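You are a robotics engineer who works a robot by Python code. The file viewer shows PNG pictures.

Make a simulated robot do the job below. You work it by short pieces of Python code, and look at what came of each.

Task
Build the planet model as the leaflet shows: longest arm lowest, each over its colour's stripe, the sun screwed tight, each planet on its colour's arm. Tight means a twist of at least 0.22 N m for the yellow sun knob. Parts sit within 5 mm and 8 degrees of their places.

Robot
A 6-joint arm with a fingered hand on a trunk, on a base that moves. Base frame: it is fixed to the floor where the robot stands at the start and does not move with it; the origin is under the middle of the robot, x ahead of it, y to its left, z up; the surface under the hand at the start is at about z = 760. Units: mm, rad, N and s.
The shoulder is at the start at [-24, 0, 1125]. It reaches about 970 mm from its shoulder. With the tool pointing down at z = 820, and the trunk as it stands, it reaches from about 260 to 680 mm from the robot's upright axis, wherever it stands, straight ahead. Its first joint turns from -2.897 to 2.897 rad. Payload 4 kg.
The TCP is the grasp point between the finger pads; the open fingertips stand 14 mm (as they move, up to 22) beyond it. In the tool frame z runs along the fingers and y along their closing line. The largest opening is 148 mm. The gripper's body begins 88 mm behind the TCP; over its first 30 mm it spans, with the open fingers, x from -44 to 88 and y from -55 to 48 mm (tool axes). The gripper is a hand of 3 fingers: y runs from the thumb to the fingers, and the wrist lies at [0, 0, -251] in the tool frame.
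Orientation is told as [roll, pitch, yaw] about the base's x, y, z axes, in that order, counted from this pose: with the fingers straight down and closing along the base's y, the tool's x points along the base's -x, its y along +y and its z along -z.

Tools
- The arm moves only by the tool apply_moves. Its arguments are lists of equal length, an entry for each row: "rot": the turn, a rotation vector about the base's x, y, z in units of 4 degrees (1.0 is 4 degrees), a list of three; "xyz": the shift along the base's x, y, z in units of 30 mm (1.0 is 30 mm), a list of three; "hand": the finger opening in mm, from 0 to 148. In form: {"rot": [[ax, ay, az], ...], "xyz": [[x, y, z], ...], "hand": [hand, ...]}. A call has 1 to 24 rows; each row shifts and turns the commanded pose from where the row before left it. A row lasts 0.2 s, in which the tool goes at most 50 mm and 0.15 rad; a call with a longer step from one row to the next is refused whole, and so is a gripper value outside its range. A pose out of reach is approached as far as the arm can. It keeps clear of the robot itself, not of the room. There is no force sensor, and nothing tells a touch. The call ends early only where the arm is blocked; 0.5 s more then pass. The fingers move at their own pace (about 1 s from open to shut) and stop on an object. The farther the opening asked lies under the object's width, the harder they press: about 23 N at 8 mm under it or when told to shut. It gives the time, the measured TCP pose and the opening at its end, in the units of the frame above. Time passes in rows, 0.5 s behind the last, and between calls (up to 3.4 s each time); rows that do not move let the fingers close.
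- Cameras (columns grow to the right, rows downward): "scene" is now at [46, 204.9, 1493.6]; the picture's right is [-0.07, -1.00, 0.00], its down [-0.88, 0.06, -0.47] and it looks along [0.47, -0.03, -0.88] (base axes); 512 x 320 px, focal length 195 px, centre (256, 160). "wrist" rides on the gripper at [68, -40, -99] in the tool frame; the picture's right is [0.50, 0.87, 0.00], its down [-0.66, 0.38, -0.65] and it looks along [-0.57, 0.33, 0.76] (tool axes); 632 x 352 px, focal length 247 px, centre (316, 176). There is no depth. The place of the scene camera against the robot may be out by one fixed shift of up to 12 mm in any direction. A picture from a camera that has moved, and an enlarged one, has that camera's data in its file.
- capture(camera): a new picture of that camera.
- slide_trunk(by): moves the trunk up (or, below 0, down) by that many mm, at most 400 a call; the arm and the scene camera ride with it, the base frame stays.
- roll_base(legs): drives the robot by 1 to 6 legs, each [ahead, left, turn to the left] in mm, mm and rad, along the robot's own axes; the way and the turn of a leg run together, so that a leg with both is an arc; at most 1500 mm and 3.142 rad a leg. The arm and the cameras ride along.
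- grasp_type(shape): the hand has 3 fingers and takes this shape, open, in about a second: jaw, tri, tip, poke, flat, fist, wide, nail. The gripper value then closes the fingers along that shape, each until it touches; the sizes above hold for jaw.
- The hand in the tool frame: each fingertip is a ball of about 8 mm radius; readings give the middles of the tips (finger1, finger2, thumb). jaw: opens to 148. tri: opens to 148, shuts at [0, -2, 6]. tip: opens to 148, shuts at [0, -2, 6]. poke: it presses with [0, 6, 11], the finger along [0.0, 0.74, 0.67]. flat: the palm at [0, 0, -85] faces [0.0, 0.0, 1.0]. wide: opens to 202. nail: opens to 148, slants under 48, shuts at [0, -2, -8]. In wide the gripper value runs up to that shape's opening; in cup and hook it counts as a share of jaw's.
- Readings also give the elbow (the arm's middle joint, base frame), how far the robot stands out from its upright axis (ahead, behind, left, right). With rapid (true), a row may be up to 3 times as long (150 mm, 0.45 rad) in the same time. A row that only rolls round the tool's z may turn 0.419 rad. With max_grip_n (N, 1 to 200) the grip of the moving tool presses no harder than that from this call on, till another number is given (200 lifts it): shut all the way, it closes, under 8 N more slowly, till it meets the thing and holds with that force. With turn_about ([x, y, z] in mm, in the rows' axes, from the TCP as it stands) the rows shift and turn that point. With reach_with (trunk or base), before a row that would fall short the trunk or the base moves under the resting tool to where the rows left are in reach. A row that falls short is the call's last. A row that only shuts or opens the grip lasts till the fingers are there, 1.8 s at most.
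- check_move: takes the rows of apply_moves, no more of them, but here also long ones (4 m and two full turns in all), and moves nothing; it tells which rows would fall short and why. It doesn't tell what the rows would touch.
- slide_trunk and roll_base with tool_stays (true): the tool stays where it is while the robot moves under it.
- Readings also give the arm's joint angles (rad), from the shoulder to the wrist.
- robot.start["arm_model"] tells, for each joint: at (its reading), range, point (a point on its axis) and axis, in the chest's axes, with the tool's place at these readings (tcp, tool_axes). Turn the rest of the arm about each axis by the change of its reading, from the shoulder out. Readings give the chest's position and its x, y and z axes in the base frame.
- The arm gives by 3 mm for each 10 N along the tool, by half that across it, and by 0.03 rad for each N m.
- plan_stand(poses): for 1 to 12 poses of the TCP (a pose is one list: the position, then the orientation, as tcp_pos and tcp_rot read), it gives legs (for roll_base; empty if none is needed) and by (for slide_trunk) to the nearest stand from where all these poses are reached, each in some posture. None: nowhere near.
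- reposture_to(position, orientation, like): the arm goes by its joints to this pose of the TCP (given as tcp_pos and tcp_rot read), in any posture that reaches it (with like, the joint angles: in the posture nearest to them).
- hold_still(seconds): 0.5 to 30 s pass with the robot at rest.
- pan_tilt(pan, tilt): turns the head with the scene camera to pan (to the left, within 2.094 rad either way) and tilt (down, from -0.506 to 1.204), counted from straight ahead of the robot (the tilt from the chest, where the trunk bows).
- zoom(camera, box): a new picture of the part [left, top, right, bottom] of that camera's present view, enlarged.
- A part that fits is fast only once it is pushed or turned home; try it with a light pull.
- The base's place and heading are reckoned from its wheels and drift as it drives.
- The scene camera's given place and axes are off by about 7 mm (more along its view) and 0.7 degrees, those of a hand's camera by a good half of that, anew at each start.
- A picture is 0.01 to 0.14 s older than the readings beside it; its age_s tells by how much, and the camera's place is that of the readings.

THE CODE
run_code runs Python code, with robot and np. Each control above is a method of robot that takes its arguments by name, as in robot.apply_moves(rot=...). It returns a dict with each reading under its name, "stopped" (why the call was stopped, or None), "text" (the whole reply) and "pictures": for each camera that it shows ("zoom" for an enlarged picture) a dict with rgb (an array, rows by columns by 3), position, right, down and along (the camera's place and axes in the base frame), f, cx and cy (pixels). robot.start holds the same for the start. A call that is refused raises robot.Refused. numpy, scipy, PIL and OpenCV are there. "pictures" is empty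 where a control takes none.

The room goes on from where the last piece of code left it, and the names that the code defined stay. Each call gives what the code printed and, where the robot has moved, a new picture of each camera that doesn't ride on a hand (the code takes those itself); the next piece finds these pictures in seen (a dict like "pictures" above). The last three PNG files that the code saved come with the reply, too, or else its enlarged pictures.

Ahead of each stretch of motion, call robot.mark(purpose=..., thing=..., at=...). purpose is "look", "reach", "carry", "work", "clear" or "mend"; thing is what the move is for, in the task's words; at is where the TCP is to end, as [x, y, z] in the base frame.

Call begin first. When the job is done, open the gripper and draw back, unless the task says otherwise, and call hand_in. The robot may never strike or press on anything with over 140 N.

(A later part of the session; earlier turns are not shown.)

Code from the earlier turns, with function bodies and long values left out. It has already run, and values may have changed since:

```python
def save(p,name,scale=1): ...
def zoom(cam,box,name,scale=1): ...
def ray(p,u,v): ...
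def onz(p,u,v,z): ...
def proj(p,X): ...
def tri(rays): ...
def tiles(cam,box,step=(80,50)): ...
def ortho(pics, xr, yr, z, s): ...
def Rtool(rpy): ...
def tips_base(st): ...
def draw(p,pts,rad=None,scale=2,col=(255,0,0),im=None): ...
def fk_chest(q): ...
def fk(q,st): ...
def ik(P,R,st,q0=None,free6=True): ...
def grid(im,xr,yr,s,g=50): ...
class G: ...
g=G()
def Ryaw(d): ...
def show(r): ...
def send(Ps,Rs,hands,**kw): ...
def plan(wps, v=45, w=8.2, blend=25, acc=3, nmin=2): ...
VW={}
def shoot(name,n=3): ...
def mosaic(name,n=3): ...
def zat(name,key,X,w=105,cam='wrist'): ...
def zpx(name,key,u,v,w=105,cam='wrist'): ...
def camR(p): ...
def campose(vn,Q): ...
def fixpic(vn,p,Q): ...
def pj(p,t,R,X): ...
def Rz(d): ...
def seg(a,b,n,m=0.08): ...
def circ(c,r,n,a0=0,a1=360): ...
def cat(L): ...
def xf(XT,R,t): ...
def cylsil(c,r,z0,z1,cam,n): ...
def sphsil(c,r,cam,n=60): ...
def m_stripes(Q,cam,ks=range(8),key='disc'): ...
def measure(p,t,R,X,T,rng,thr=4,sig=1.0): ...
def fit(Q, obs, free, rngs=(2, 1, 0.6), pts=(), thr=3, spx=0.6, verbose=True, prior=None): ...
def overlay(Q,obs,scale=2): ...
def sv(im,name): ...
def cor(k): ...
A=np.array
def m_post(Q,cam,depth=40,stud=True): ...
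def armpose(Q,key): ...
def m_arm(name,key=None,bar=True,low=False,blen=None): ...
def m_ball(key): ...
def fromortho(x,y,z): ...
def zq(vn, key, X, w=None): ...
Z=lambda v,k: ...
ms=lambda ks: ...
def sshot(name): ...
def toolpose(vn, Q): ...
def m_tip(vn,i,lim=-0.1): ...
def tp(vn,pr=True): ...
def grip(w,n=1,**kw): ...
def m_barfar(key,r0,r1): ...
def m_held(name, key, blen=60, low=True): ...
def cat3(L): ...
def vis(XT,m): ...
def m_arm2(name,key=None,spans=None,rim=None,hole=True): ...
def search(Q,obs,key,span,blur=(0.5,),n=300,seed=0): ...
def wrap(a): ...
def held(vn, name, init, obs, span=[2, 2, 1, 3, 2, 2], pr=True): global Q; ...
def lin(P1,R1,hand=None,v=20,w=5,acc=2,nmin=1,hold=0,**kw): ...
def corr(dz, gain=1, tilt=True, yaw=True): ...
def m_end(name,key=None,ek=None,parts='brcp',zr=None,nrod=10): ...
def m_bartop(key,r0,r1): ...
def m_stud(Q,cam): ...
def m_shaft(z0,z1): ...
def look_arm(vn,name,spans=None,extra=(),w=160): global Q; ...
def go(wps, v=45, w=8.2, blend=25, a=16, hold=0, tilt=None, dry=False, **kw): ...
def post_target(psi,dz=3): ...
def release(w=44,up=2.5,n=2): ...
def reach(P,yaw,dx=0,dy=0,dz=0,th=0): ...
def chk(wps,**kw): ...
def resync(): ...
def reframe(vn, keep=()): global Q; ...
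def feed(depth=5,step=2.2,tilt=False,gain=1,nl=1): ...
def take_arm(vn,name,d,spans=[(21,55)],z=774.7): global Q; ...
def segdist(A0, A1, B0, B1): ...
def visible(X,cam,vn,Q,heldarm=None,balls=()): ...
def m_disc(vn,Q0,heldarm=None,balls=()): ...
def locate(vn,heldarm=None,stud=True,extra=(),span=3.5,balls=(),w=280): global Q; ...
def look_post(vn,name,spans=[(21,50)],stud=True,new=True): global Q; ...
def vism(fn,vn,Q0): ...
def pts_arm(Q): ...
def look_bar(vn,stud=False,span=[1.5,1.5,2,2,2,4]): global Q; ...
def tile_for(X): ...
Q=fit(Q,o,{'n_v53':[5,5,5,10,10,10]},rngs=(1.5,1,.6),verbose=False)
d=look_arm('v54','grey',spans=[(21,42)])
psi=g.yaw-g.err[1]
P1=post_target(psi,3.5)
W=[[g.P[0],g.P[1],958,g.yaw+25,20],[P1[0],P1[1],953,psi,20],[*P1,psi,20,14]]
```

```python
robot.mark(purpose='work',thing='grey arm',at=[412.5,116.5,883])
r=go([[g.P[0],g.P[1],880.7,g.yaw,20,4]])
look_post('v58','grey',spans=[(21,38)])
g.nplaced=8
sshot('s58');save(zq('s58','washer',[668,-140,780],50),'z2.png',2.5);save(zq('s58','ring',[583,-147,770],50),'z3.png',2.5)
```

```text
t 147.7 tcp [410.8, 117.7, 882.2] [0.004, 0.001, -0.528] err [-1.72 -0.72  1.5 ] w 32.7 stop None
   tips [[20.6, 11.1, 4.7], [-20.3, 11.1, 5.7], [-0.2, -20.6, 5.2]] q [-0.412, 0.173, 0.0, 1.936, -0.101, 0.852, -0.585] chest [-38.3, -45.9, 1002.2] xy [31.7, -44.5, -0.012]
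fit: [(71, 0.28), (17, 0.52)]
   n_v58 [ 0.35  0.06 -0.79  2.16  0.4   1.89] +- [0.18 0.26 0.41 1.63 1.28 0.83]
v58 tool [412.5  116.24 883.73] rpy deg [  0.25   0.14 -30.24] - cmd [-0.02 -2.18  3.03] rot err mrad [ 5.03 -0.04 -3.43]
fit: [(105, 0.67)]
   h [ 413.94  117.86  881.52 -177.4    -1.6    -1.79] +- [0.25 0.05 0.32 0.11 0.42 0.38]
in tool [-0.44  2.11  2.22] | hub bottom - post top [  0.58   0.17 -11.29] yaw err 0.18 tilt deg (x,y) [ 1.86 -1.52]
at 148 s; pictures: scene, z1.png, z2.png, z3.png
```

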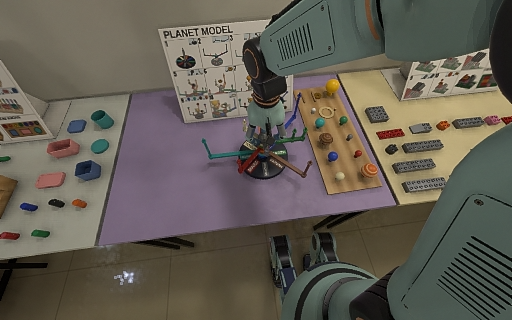

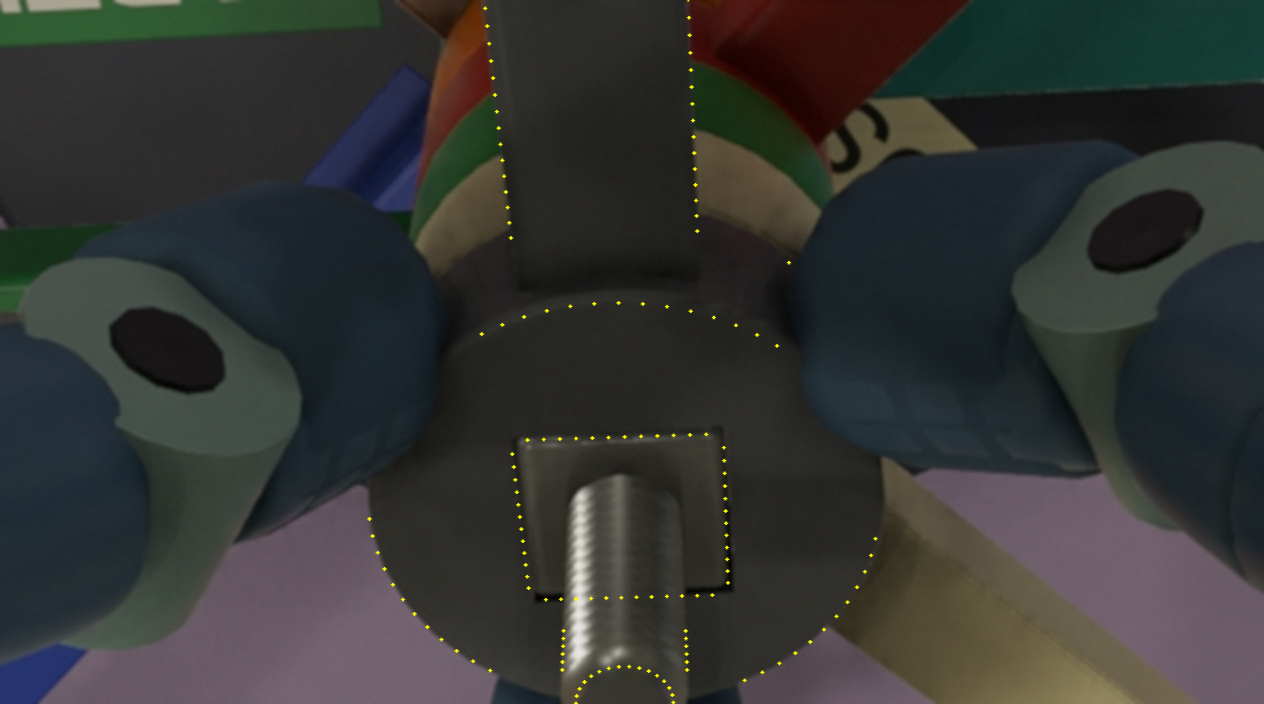

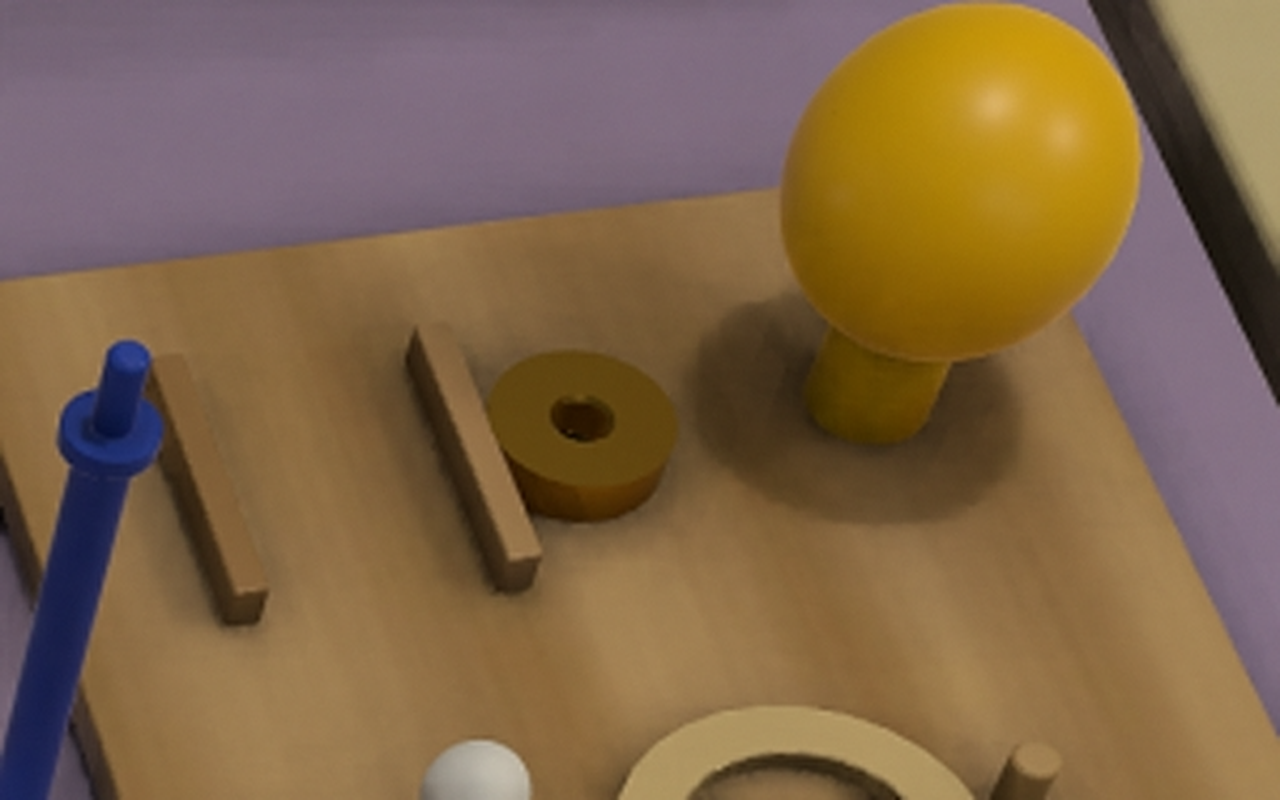

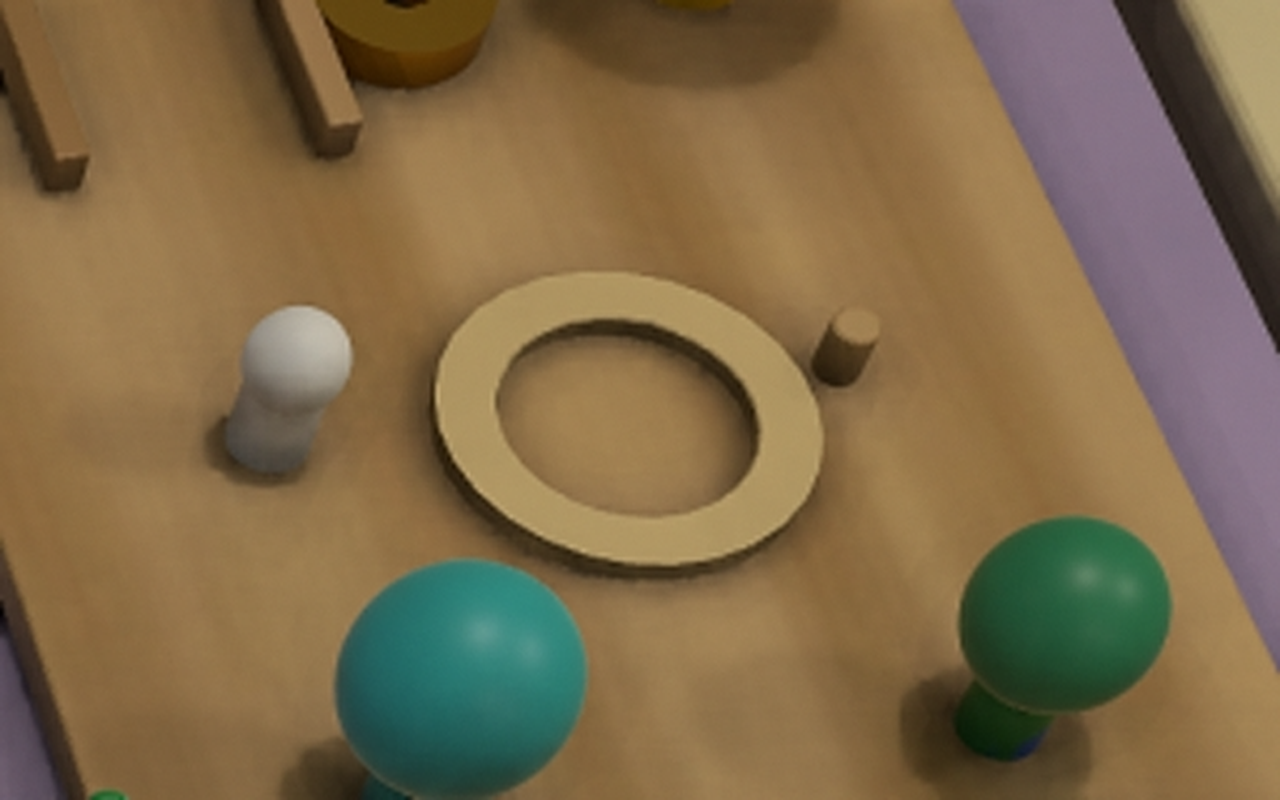

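```python
import inspect
print({k:(np.round(v,2).tolist() if hasattr(v,'__len__') else v) for k,v in Q.items() if not k.startswith('n_')})
print([k for k in Q if k.startswith('n_')][-12:])
print(g.st['text'])
sshot('s148'); Q['n_s148']=np.zeros(6)
save(VW['s148']['full'],'a.png',3)
p=zq('s148','washer',A([669,-132.5,774]),60); save(p,'b.png',2)
p=zq('s148','board',A([600,-150,780]),110); save(p,'c.png',2)
```

```text
{'disc': [412.99, 117.99, 776.14, 2.42], 'stripe': [27.8, 79.98, 9.12], 'he': [3.06, 3.28, -6.62, 2.41, -2.24, 3.37], 'sc': [-6.45, 0.96, 7.05, -7.94, -6.01, 6.62], 'blue': [225.45, 320.56, 771.53, 91.16], 'teal': [301.72, 383.33, 772.49, 94.91], 'brown': [408.85, 408.61, 771.89, 92.36], 'orange': [511.14, 370.03, 771.89, 107.83], 'red': [232.78, -24.15, 771.0, 92.09], 'green': [350.15, 411.75, 772.59, 92.83], 'cream': [718.03, 447.63, 772.4, 103.31], 'grey': [235.8, 190.13, 770.89, 92.57], 'hub': [17.74, 7.17, 11.61], 'bar': [5.9, 2.3, 9.7], 'post': [6.76, 105.07, 3.92, 125.27, 2.97], 'tipab': [9.74, 8.75], 'tp_v1': [62.9, 6.9, 15.0], 'tp_v2': [31.6, 3.8, 35.0], 'tp_v3': [35.4, 5.3, 38.0], 'h': [413.94, 117.86, 881.52, -177.4, -1.6, -1.79], 'end': [7.85, -1.2, 3.95, 6.4, 3.3, 2.72, 11.2, 2.5], 'e_grey': [52.09, 13.42], 'e_blue': [191.44, 98.89], 'e_teal': [171.58, 86.51], 'e_brown': [151.42, 74.64], 'e_orange': [132.03, 60.77], 'e_red': [112.25, 51.56], 'e_green': [121.63, 38.18], 'e_cream': [71.4, 25.41], 'e_earth': [89.84, 38.16], 'studr': [3.0], 'b_sun': [676.41, -181.89, 810.68, 25.4], 'b_moon': [584.85, -93.12, 787.02, 7.15], 'b_uranus': [514.86, -97.7, 796.75, 16.57], 'b_earth': [520.88, -187.21, 793.75, 13.59], 'b_saturn': [445.36, -103.06, 798.69, 18.18], 'b_mercury': [451.43, -192.17, 786.81, 8.84], 'b_neptune': [375.52, -107.18, 795.77, 15.65], 'b_mars':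 [381.91, -197.03, 789.6, 10.62], 'b_venus': [306.11, -112.41, 791.48, 12.97], 'b_jupiter': [311.57, -201.48, 803.37, 22.36]}
['n_v47', 'n_s47', 'n_v48', 'n_v49', 'n_v51', 'n_v52', 'n_v53', 'n_v54', 'n_v55', 'n_v56', 'n_v57', 'n_v58']
time: 147.7
tcp_pos: [410.8, 117.7, 882.2]
tcp_rot: [0.004, 0.001, -0.528]
grip_width: 32.7
shape: jaw
fingertips: [[20.6, 11.1, 4.7], [-20.3, 11.1, 5.7], [-0.2, -20.6, 5.2]]
joint angles: [-0.412, 0.173, 0.0, 1.936, -0.101, 0.852, -0.585]
elbow: [154.6, -5.7, 1332.3]
joints allow a turn about the tool's z of: [3.491, -2.443]
trunk travel left (down, up): [-145.0, 172.0]
robot x, y, heading: [31.7, -44.5, -0.012]
stands out: [445.0, 316.0, 338.0, 260.0]
chest position: [-38.3, -45.9, 1002.2]
chest axes: [[0.9803, -0.012, -0.1974], [0.0122, 0.9999, 0.0002], [0.1974, -0.0026, 0.9803]]
head pan, tilt: [-0.07, 1.08]
at 148 s; pictures: a.png, b.png, c.png
```

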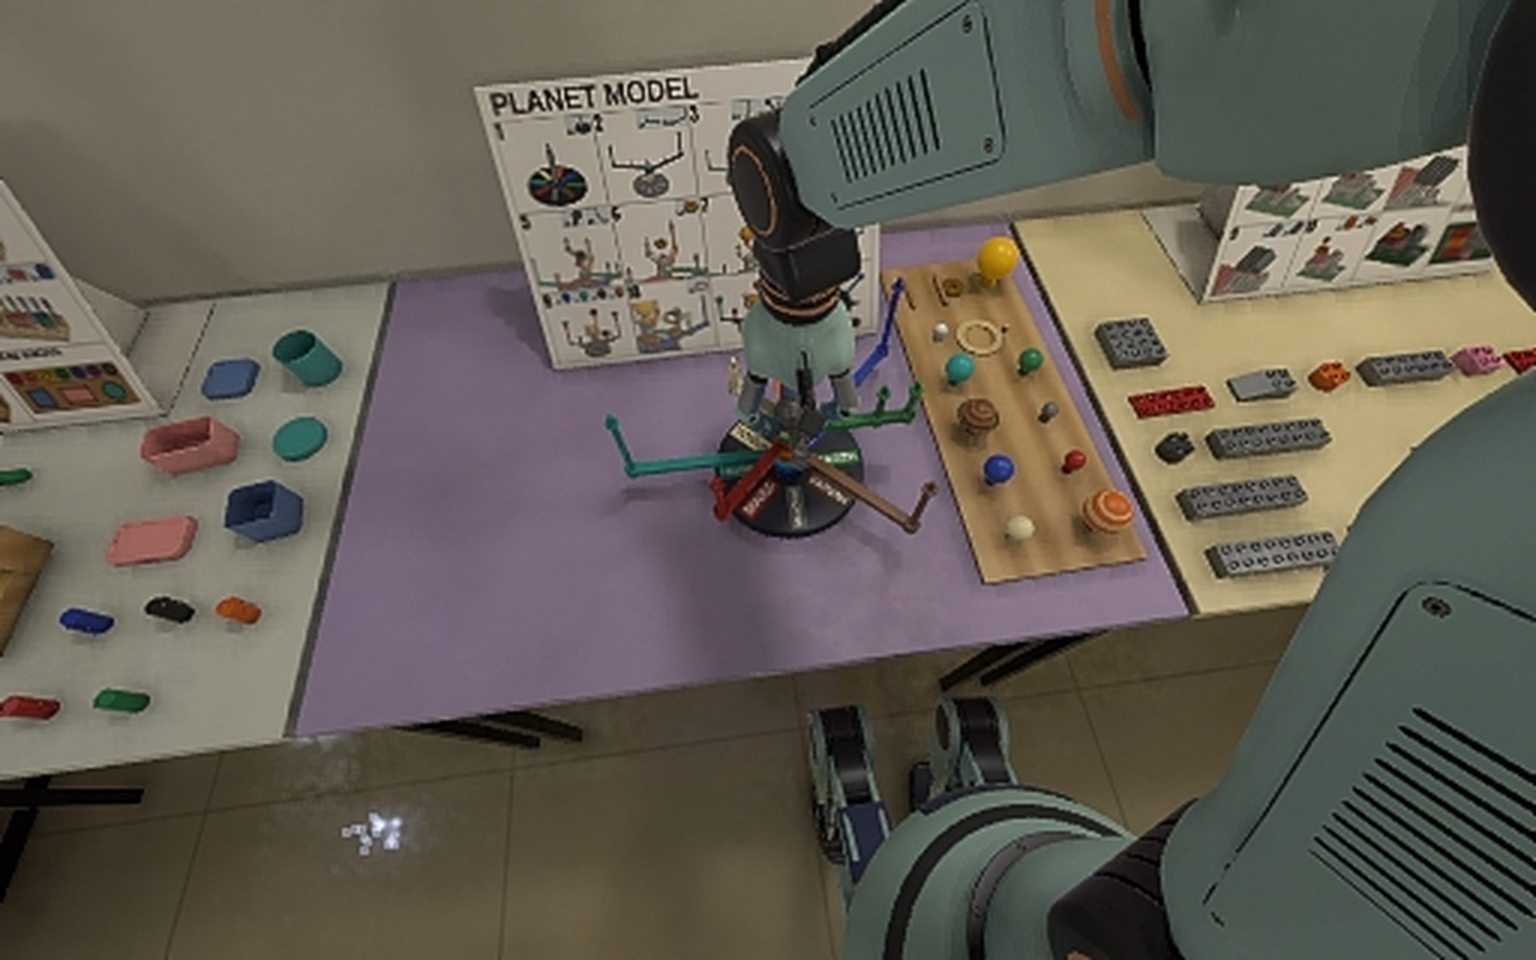

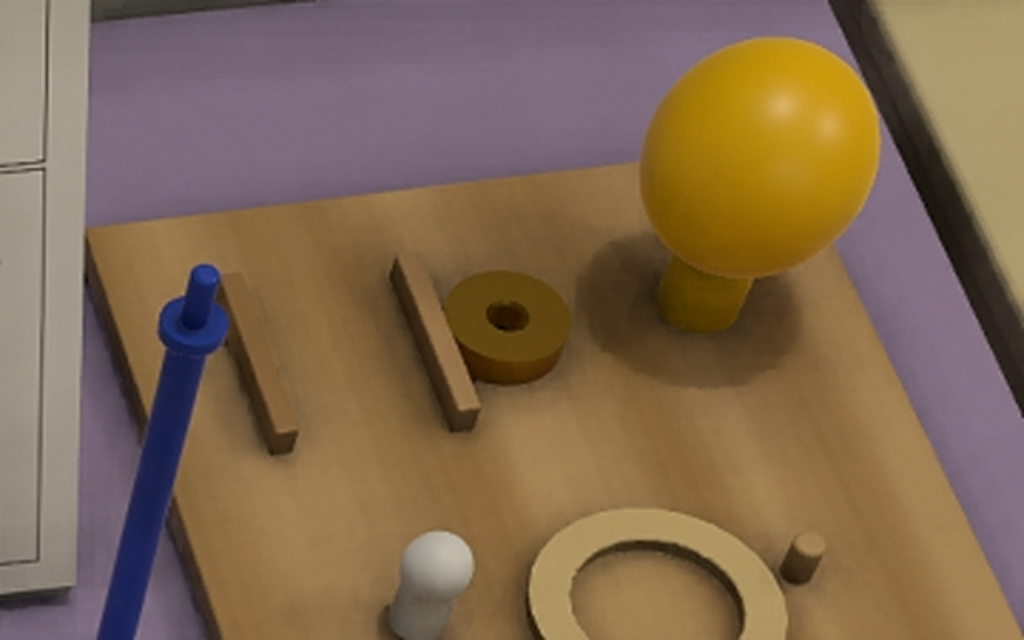

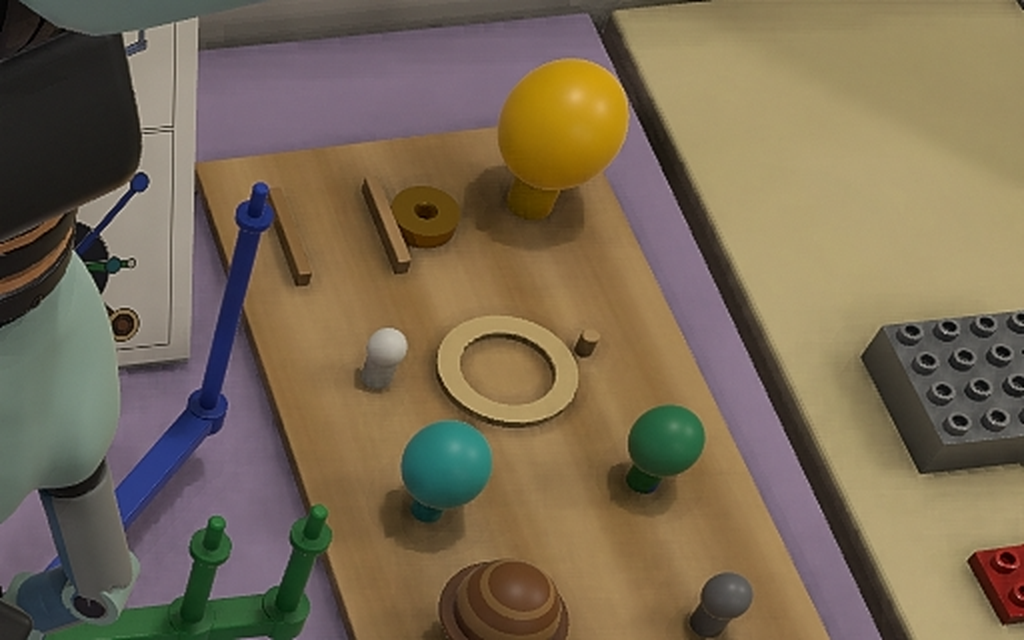

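```python
vn='s148'
pz=VW[vn]['z']['washer']; fp=fixpic(vn,pz,Q)
print(np.array(pz['rgb']).shape, fp['position'])
# pixel picks from b.png (scale 2)
def bz(u,v,z): return onz(fp,u/2,v/2,z)
for nm,(u,v) in dict(wl=(444,315),wr=(571,320),wt=(500,270),wb=(512,362),hole=(508,315)).items(): print(nm,bz(u,v,774))
print('wbottom',bz(510,383,766))
for nm,(u,v) in dict(r1=(396,256),r2=(415,254),r3=(458,412),r4=(480,409)).items(): print(nm,bz(u,v,774),bz(u,v,772))
for nm,(u,v) in dict(r3=(450,432),r4=(474,429),r1=(390,274)).items(): print('bot',nm,bz(u,v,766))
Q['washer']=[666.5,-135,774.];Q['wdim']=[14.,4.4,8.]
def m_washer(key='washer',parts='oib'):
    def f(Q,cam):
        x,y,z=Q[key][:3];ro,ri,h=Q['wdim'];c=A([x,y,z]);az=np.degrees(np.arctan2(cam[1]-y,cam[0]-x));L=[]
        if 'o' in parts: L.append(circ([0,0,0],ro,60))
        if 'i' in parts: L.append(circ([0,0,0],ri,24))
        if 'b' in parts: L.append(circ([0,0,-h],ro,20,az-40,az+70))
        return xf(cat(L),np.eye(3),c)
    return f
obs=[(vn,pz,m_washer())]
print(search(Q,obs,'washer',[4,4,0.01]))
Q2=fit(Q,obs,{'washer':[5,5,.01],'wdim':[2,1,2]},rngs=(3,2,1))
print(type(Q2))
```

```text
(320, 512, 3) [  90.49  164.83 1357.03]
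wl [ 671.84 -116.75  774.  ]
wr [ 667.42 -146.46  774.  ]
wt [ 685.17 -133.43  774.  ]
wb [ 655.37 -129.36  774.  ]
hole [ 670.42 -131.92  774.  ]
wbottom [ 656.48 -131.35  766.  ]
r1 [ 692.1  -109.56  774.  ] [ 694.16 -110.5   772.  ]
r2 [ 692.33 -114.26  774.  ] [ 694.39 -115.22  772.  ]
r3 [ 640.92 -113.12  774.  ] [ 642.81 -114.07  772.  ]
r4 [ 641.37 -118.46  774.  ] [ 643.26 -119.43  772.  ]
bot r3 [ 642.39 -113.63  766.  ]
bot r4 [ 642.8  -119.49  766.  ]
bot r1 [ 694.51 -110.56  766.  ]
{'disc': array([412.99, 117.99, 776.14,   2.42]), 'stripe': array([27.8 , 79.98,  9.12]), 'he': array([ 3.06,  3.28, -6.62,  2.41, -2.24,  3.37]), 'sc': array([-6.45,  0.96,  7.05, -7.94, -6.01,  6.62]), 'n_v0': array([ 0.15, -0.01,  0.15, -0.17,  0.7 , -0.68]), 'n_v1': array([-0.28, -0.02, -0.09,  0.1 , -0.89, -0.08]), 'blue': array([225.45, 320.56, 771.53,  91.16]), 'teal': array([301.72, 383.33, 772.49,  94.91]), 'brown': array([408.85, 408.61, 771.89,  92.36]), 'orange': array([511.14, 370.03, 771.89, 107.83]), 'red': array([232.78, -24.15, 771.  ,  92.09]), 'green': array([350.15, 411.75, 772.59,  92.83]), 'cream': array([718.03, 447.63, 772.4 , 103.31]), 'grey': array([235.8 , 190.13, 770.89,  92.57]), 'hub': array([17.74,  7.17, 11.61]), 'bar': array([5.9, 2.3, 9.7]), 'post': array([  6.76, 105.07,   3.92, 125.27,   2.97]), 'n_v2': array([-0.07, -0.2 ,  0.67, -2.47,  0.83, -0.11]), 'tipab': array([9.74, 8.75]), 'tp_v1': array([62.9,  6.9, 15. ]), 'tp_v2': array([31.6,  3.8, 35. ]), 'n_v3': array([-0.4 , -0.31, -1.2 ,  0.82, -2.61,  0.72]), 'tp_v3': array([35.4,  5.3, 38. ]), 'n_v4': array([ 0.03, -0.04,  0.11, -1.35, -2.54, -0.69]), 'n_v5': array([-0.05,  0.23, -0.97,  2.88, -0.76,  2.25]), 'n_v6': array([ 0.21,  0.31, -0.84,  0.8 , -1.74,  0.47]), 'h': array([ 413.94,  117.86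,  881.52, -177.4 ,   -1.6 ,   -1.79]), 'n_v7': array([ 0.01, -0.07,  0.08,  1.87,  0.99,  0.57]), 'n_v8': array([-1.07, -0.42,  0.38,  0.64,  0.15,  0.1 ]), 'end': array([ 7.85, -1.2 ,  3.95,  6.4 ,  3.3 ,  2.72, 11.2 ,  2.5 ]), 'e_grey': array([52.09, 13.42]), 'e_blue': array([191.44,  98.89]), 'e_teal': array([171.58,  86.51]), 'e_brown': array([151.42,  74.64]), 'e_orange': array([132.03,  60.77]), 'e_red': array([112.25,  51.56]), 'e_green': array([121.63,  38.18]), 'e_cream': array([71.4 , 25.41]), 'e_earth': array([89.84, 38.16]), 'studr': array([3.]), 'n_v9': array([-0.85, -1.31,  0.92, -2.36,  1.5 , -0.24]), 'n_v10': array([ 0.09, -1.68,  0.13, -3.04,  0.77, -0.14]), 'n_v11': array([-0.4 ,  0.49, -0.62, -0.24,  0.15, -0.57]), 'n_v13': array([0., 0., 0., 0., 0., 0.]), 'n_v14': array([0., 0., 0., 0., 0., 0.]), 'n_v15': array([-0.57,  0.34, -0.73, -1.98,  0.71, -0.15]), 'n_v16': array([-1.25, -0.06, -0.17, -1.81,  0.53, -0.67]), 'n_v17': array([ 0.24, -0.13, -0.75,  0.11, -0.22, -0.46]), 'n_v18': array([0., 0., 0., 0., 0., 0.]), 'n_v19': array([0., 0., 0., 0., 0., 0.]), 'n_v20': array([ 0.06, -0.45, -0.73, -2.03,  1.33, -0.24]), 'n_v21': array([-0.4 ,  0.05, -0.25, -2.62,  0.57, -0.01]), 'n_v22': array([-0.08,  1.5 ,  0.2 , -0.82, -0.14, -0.01]), 'n_v23': array([0., 0., 0., 0., 0., 0.]), 'n_v24': array([0., 0., 0., 0., 0., 0.]), 'n_v25': array([-0.42,  0.16,  0.48, -2.51,  0.22,  1.16]), 'n_v26': array([-0.97,  0.08,  0.67, -1.74, -0.16, -0.5 ]), 'n_v27': array([ 0.17, -0.32,  0.49, -0.07, -0.14, -0.53]), 'n_v28': array([-1.76, -1.37, -0.46, -3.21,  0.07,  0.19]), 'n_v29': array([ 0.11,  0.16, -0.82, -2.43, -0.45, -0.4 ]), 'n_v30': array([0., 0., 0., 0., 0., 0.]), 'n_v31': array([0., 0., 0., 0., 0., 0.]), 'n_v32': array([-0.99,  0.41,  1.64, -1.8 , -0.57, -1.01]),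 'n_v33': array([-0.02,  0.48,  0.73, -1.58, -0.14,  0.46]), 'n_v34': array([-0.59,  0.97,  1.17, -2.18,  0.04, -0.44]), 'n_v35': array([ 0.91,  1.21,  1.79, -0.98, -0.42,  0.08]), 'n_v36': array([0., 0., 0., 0., 0., 0.]), 'n_v37': array([0., 0., 0., 0., 0., 0.]), 'n_v38': array([-0.18, -0.87, -1.07, -1.95,  1.17, -0.44]), 'n_v39': array([ 0.79, -1.5 , -1.12, -1.98,  1.79, -0.18]), 'n_v40': array([-0.  , -1.11, -2.54,  0.41,  0.28, -0.43]), 'n_v41': array([0., 0., 0., 0., 0., 0.]), 'n_v42': array([0., 0., 0., 0., 0., 0.]), 'n_v43': array([0., 0., 0., 0., 0., 0.]), 'n_v44': array([0., 0., 0., 0., 0., 0.]), 'n_v45': array([0., 0., 0., 0., 0., 0.]), 'n_v46': array([ 1.27, -1.32,  0.54,  0.49,  0.65,  0.25]), 'n_v47': array([ 0.8 , -0.66,  0.35, -0.92,  1.71,  0.62]), 'n_s47': array([ 0.16, -0.7 ,  0.66,  1.58,  0.35,  0.17]), 'n_v48': array([ 0.82, -0.65, -0.19, -0.32,  0.9 , -1.35]), 'n_v49': array([ 1.22, -0.83,  0.41, -0.78, -0.27, -0.4 ]), 'n_v51': array([ 1.33, -1.67,  0.06, -2.97,  0.68,  0.46]), 'n_v52': array([ 1.1 , -0.93, -0.32,  0.51,  1.17, -1.2 ]), 'b_sun': array([ 676.41, -181.89,  810.68,   25.4 ]), 'b_moon': array([584.85, -93.12, 787.02,   7.15]), 'b_uranus': array([514.86, -97.7 , 796.75,  16.57]), 'b_earth': array([ 520.88, -187.21,  793.75,   13.59]), 'b_saturn': array([ 445.36, -103.06,  798.69,   18.18]), 'b_mercury': array([ 451.43, -192.17,  786.81,    8.84]), 'b_neptune': array([ 375.52, -107.18,  795.77,   15.65]), 'b_mars': array([ 381.91, -197.03,  789.6 ,   10.62]), 'b_venus': array([ 306.11, -112.41,  791.48,   12.97]), 'b_jupiter': array([ 311.57, -201.48,  803.37,   22.36]), 'n_v53': array([ 0.45, -1.54,  0.66, -4.18, -1.95, -1.69]), 'n_v54': array([0., 0., 0., 0., 0., 0.]), 'n_v55': array([0., 0., 0., 0., 0., 0.]), 'n_v56': array([ 0.07, -0.33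,  0.67, -3.63, -0.19,  1.98]), 'n_v57': array([ 0.18, -0.17, -0.46, -2.38,  0.69,  1.65]), 'n_v58': array([ 0.35,  0.06, -0.79,  2.16,  0.4 ,  1.89]), 'n_s148': array([0., 0., 0., 0., 0., 0.]), 'washer': array([ 669.8 , -131.81,  774.  ]), 'wdim': array([14. ,  4.4,  8. ])}
fit: [(95, 0.17)]
   washer [ 669.98 -131.84  774.  ] +- [0.12 0.11 0.01]
   wdim [14.91  4.81  7.36] +- [0.09 0.17 0.27]
<class 'dict'>
at 148 s; pictures: none, as the robot has not moved
```

```python
Q=Q2
last=None
for P,R,s in g.log:
    ft=A(s['fingertips']);r=np.hypot(ft[:,0],ft[:,1])
    key=(round(s['grip_width']),tuple(np.round(r/2)))
    if key!=last: print(s['time'],np.round(P,0),s['grip_width'],np.round(r,1),ft[:,2], np.round(np.degrees(np.arctan2(ft[:,1],ft[:,0])),0))
    last=key
```

```text
1.7 [ 345.   25. 1000.] 116.0 [62.6 62.1 63.9] [6.6 7.1 7. ] [ 30. 150. -90.]
4.4 [228. 324. 805.] 52.6 [31.  31.5 32.3] [4.  4.  3.4] [ 28. 151. -89.]
5.7 [231. 327. 768.] 57.3 [35.4 34.8 36. ] [5.4 4.5 6.1] [ 30. 150. -90.]
6.5 [229. 326. 775.] 53.4 [35.  35.8 36.6] [6.5 5.8 7.6] [ 31. 150. -90.]
7.5 [229. 326. 775.] 33.1 [24.2 21.4 22.7] [5.6 4.2 5. ] [ 33. 152. -87.]
8.9 [229. 326. 830.] 33.0 [24.2 20.6 22.7] [5.6 3.9 5. ] [ 33. 151. -87.]
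14.4 [414. 122. 898.] 33.5 [24.2 20.7 22.7] [4.9 3.  5. ] [ 29. 148. -87.]
15.6 [414. 122. 893.] 33.2 [24.2 20.7 22.7] [4.9 3.  5. ] [ 29. 148. -87.]
16.6 [414. 121. 889.] 34.4 [24.2 21.3 21.7] [4.9 5.7 4.1] [ 29. 149. -90.]
19.4 [414. 121. 823.] 55.2 [34.7 35.3 35.2] [6.2 5.7 5.6] [ 31. 150. -90.]
22.2 [303. 388. 803.] 43.5 [29.2 29.4 30.4] [5.4 6.1 5.4] [ 30. 149. -90.]
23.3 [304. 388. 775.] 43.4 [29.2 29.4 30.4] [5.4 6.1 5.4] [ 30. 151. -90.]
24.0 [304. 388. 775.] 32.5 [23.  23.2 23.7] [5.2 6.  6. ] [ 29. 150. -90.]
27.3 [416. 123. 899.] 33.3 [21.5 23.2 22.6] [5.2 6.  3.9] [ 29. 150. -91.]
28.5 [415. 123. 890.] 33.3 [23.3 22.  22.6] [6.  5.6 3.9] [ 31. 148. -91.]
30.6 [416. 123. 822.] 33.4 [22.  22.2 22.6] [4.8 4.4 3.9] [ 29. 152. -91.]
31.9 [416. 123. 822.] 44.4 [28.6 30.2 30.2] [5.3 6.3 6. ] [ 29. 151. -90.]
35.3 [411. 413. 803.] 43.9 [30.4 30.2 30.2] [5.8 6.3 6. ] [ 29. 151. -90.]
37.2 [410. 413. 775.] 32.5 [22.2 22.6 21.5] [4.9 5.4 4.8] [ 29. 150. -89.]
42.4 [417. 121. 908.] 33.0 [23.5 22.6 21.5] [5.5 5.4 4.8] [ 31. 150. -91.]
46.3 [416. 121. 821.] 33.5 [23.6 22.7 21.5] [5.1 5.2 4.1] [ 30. 149. -92.]
47.1 [416. 121. 824.] 41.2 [27.4 27.3 26. ] [5.1 5.4 5.5] [ 31. 150. -90.]
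50.5 [514. 374. 803.] 44.6 [29.3 28.9 30.2] [6.  5.7 5.6] [ 31. 148. -89.]
52.1 [514. 375. 775.] 32.1 [23.9 22.2 22.6] [5.2 5.4 6.1] [ 29. 149. -90.]
56.6 [415. 122. 899.] 33.3 [23.4 22.2 21.4] [4.9 5.1 4.9] [ 29. 150. -90.]
60.0 [416. 121. 836.] 40.9 [27.2 26.8 26.7] [5.2 4.6 5.7] [ 28. 150. -90.]
61.5 [416. 121. 945.] 45.6 [30.4 30.3 30.5] [4.5 4.3 4.9] [ 30. 151. -90.]
78.9 [235. -20. 774.] 39.3 [21.9 22.2 24.1] [3.3 2.9 4. ] [ 30. 150. -92.]
86.7 [413. 123. 848.] 44.7 [25.6 24.  27.2] [4.1 4.2 4.1] [ 30. 148. -90.]
90.3 [354. 413. 803.] 46.2 [30.5 31.  31. ] [5.3 5.7 6.5] [ 30. 150. -90.]
91.4 [351. 416. 775.] 46.5 [31.  30.9 29.6] [5.9 5.7 5.5] [ 31. 151. -89.]
92.1 [351. 416. 775.] 33.1 [24.4 24.2 20.8] [4.7 4.6 4.5] [ 29. 150. -90.]
97.3 [412. 129. 951.] 33.0 [23.7 22.  20.8] [4.7 5.3 4.5] [ 27. 151. -90.]
102.5 [412. 125. 860.] 45.6 [29.8 28.2 28.2] [4.5 5.1 5.3] [ 29. 152. -91.]
107.6 [714. 495. 828.] 33.1 [23.8 24.7 24.3] [5.7 4.1 6. ] [ 30. 150. -89.]
109.9 [713. 496. 774.] 19.8 [17.5 18.3 16.8] [6.3 6.4 6.3] [ 30. 151. -91.]
111.4 [698. 500. 815.] 15.7 [ 9.4  8.8 14.9] [2.3 3.1 5.2] [ 46. 135. -90.]
113.1 [610. 500. 815.] 14.7 [ 8.7  7.7 16.2] [2.5 3.4 6.1] [ 48. 142. -92.]
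121.4 [444. 152. 886.] 14.8 [ 8.   8.7 14.3] [3.3 3.2 4.9] [ 43. 128. -89.]
122.7 [446. 150. 888.] 25.1 [13.2 13.2 19.6] [3.2 3.1 5.6] [ 42. 132. -93.]
125.0 [413. 123. 917.] 26.3 [20.9 21.  20.9] [5.8 5.2 6.5] [ 32. 151. -90.]
127.1 [413. 122. 882.] 27.2 [20.9 21.  20.9] [5.8 5.2 6.5] [ 32. 151. -90.]
128.5 [413. 122. 948.] 47.0 [30.2 30.5 31.1] [6.9 5.7 7.2] [ 30. 149. -89.]
140.4 [236. 192. 774.] 47.1 [30.2 31.1 31.1] [6.9 6.5 7.2] [ 30. 151. -89.]
141.4 [236. 192. 774.] 32.0 [23.4 22.6 22. ] [4.7 5.  5.8] [ 28. 151. -91.]
146.8 [413. 118. 892.] 32.2 [23.4 23.1 20.6] [4.7 5.7 5.2] [ 28. 151. -91.]
147.7 [413. 118. 881.] 32.7 [23.4 23.1 20.6] [4.7 5.7 5.2] [ 28. 151. -91.]
at 148 s; pictures: none, as the robot has not moved
```

```python
nrm=A([np.cos(np.radians(94.6)),np.sin(np.radians(94.6)),0])
Wc=A([*Q['washer'][:2],0])+12*nrm
wps=[[412.5,118.4,950,-30,50],[610,-64,950,-50,50],[Wc[0],Wc[1],870,-55.4,50],[Wc[0],Wc[1],811,-55.4,50]]
chk(wps,blend=[25,50,30])
robot.mark(purpose='clear',thing='grey arm',at=[412.5,118.4,883])
release(w=50)
robot.mark(purpose='reach',thing='washer',at=[float(Wc[0]),float(Wc[1]),781])
go(wps,blend=[25,50,30])
shoot('v59');Q['n_v59']=np.zeros(6);save(mosaic('v59'),'a.png',1);tp('v59')
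sshot('s59');Q['n_s59']=np.zeros(6)
save(zq('s59','post',A([413,118,860]),110),'b.png',2)
```

```text
14 every row is in reach
t 148.6 tcp [411.4, 118.9, 882.1] [0.002, 0.003, -0.528] err [-1.12  0.48 -1.1 ] w 49.7 stop None
   tips [[27.5, 15.5, 4.9], [-28.6, 16.4, 5.6], [0.4, -32.4, 5.1]] q [-0.414, 0.175, 0.0, 1.936, -0.101, 0.852, -0.583] chest [-37.9, -45.7, 1002.1] xy [31.7, -44.5, -0.012]
t 151.8 tcp [668.0, -118.3, 809.1] [0.001, 0.003, -0.973] err [-1.01  1.57 -1.9 ] w 52.2 stop None
   tips [[29.0, 16.4, 4.3], [-28.2, 16.9, 6.5], [-0.9, -32.9, 4.5]] q [0.101, 0.855, 0.0, 0.885, 0.021, 1.206, -0.716] chest [-37.9, -45.7, 1002.2] xy [31.7, -44.5, -0.012]
v59 tool [ 667.54 -121.07  809.52] rpy deg [  0.05   0.01 -55.85] - cmd [-1.47 -1.19 -1.48] rot err mrad [ 0.68 -0.56 -7.91]
at 152 s; pictures: scene, a.png, b.png
```

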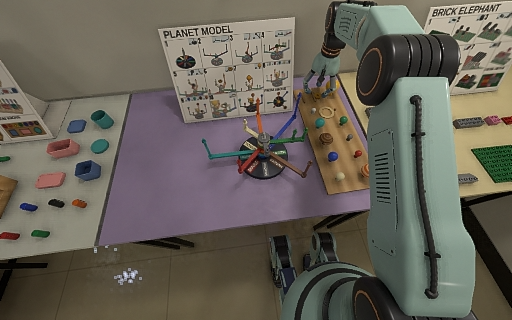

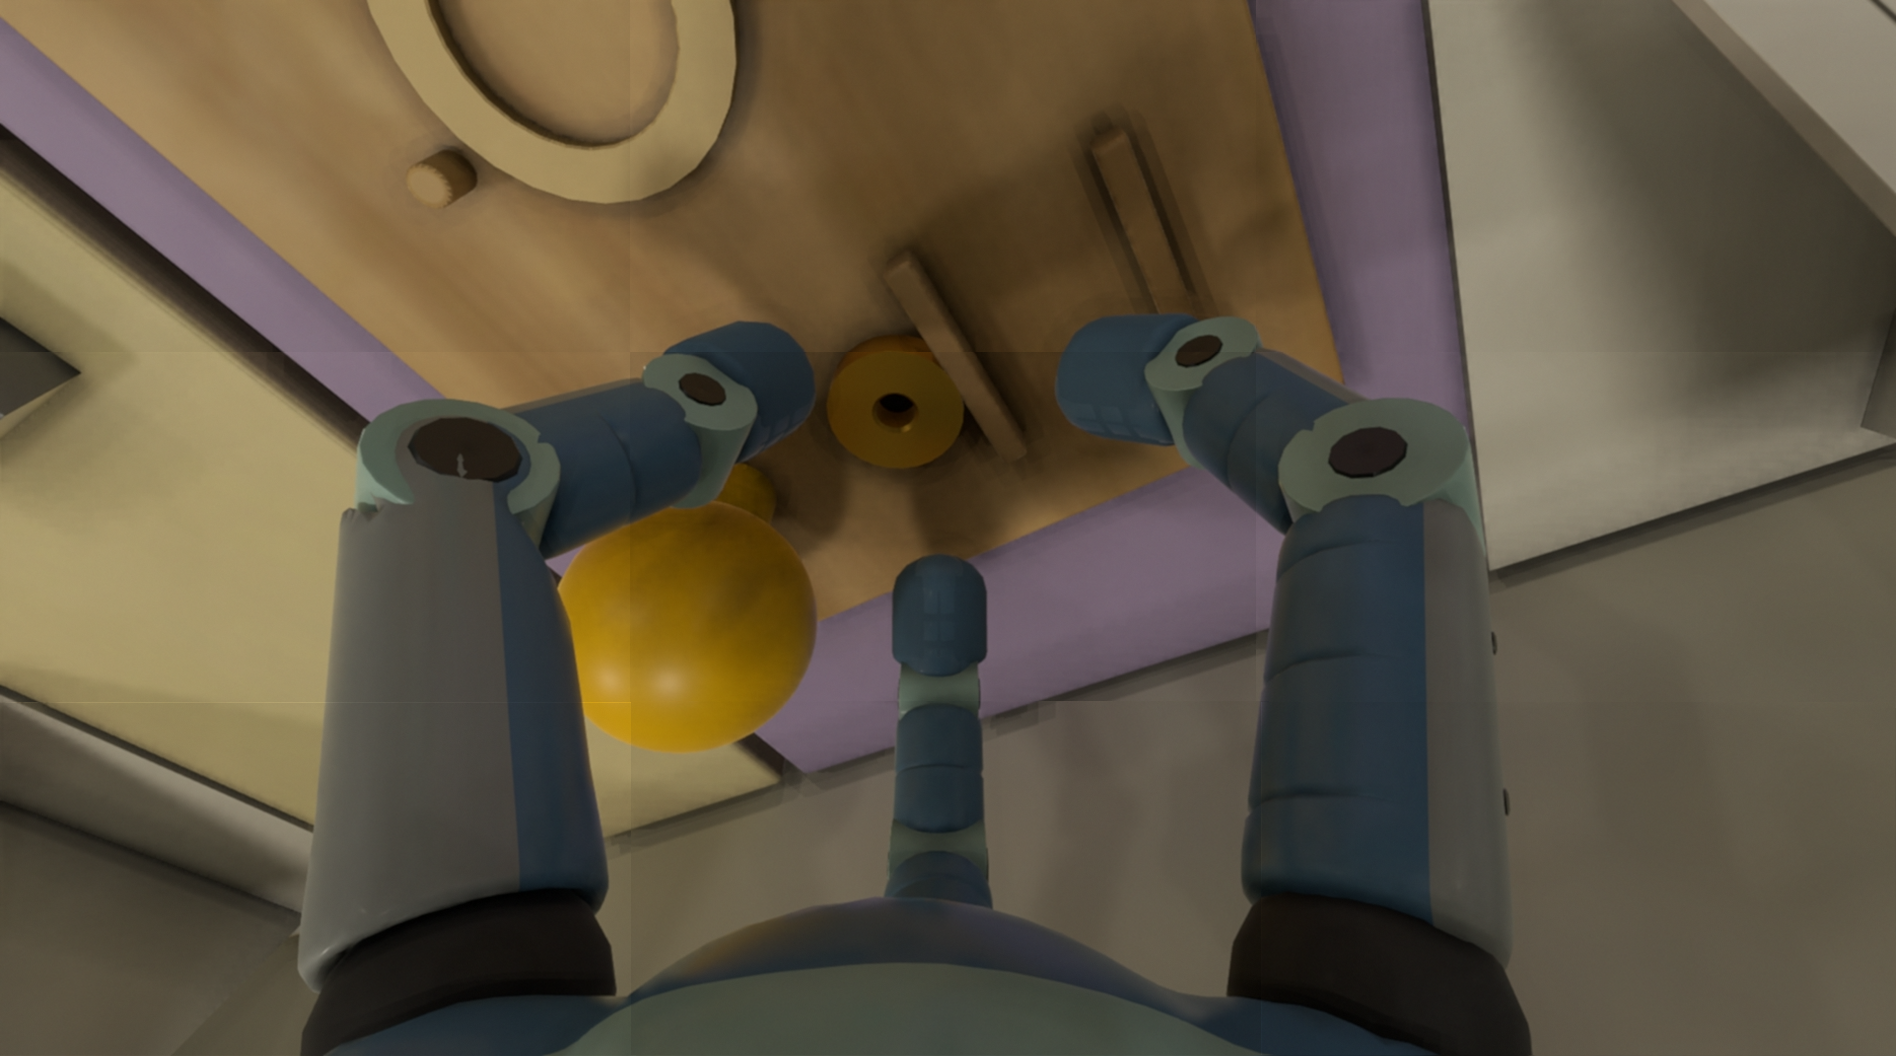

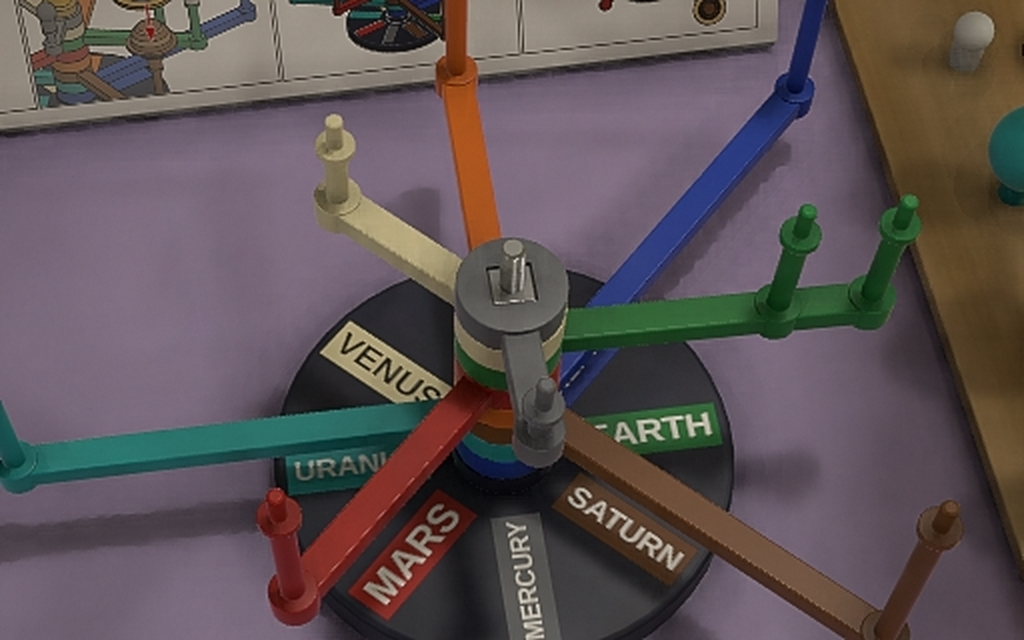

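```python
vn='v59'
pw=zq(vn,'washer',A(Q['washer']),105); pr=zq(vn,'ring',A([598,-142,769]),170); ps=zq(vn,'sun',A(Q['b_sun'][:3]),200)
save(pw,'a.png',2);save(pr,'b.png',2)
s1=zq('s59','l6',A([668,205,880]),85); save(s1,'c.png',2)
```

```text
at 152 s; pictures: a.png, b.png, c.png
```

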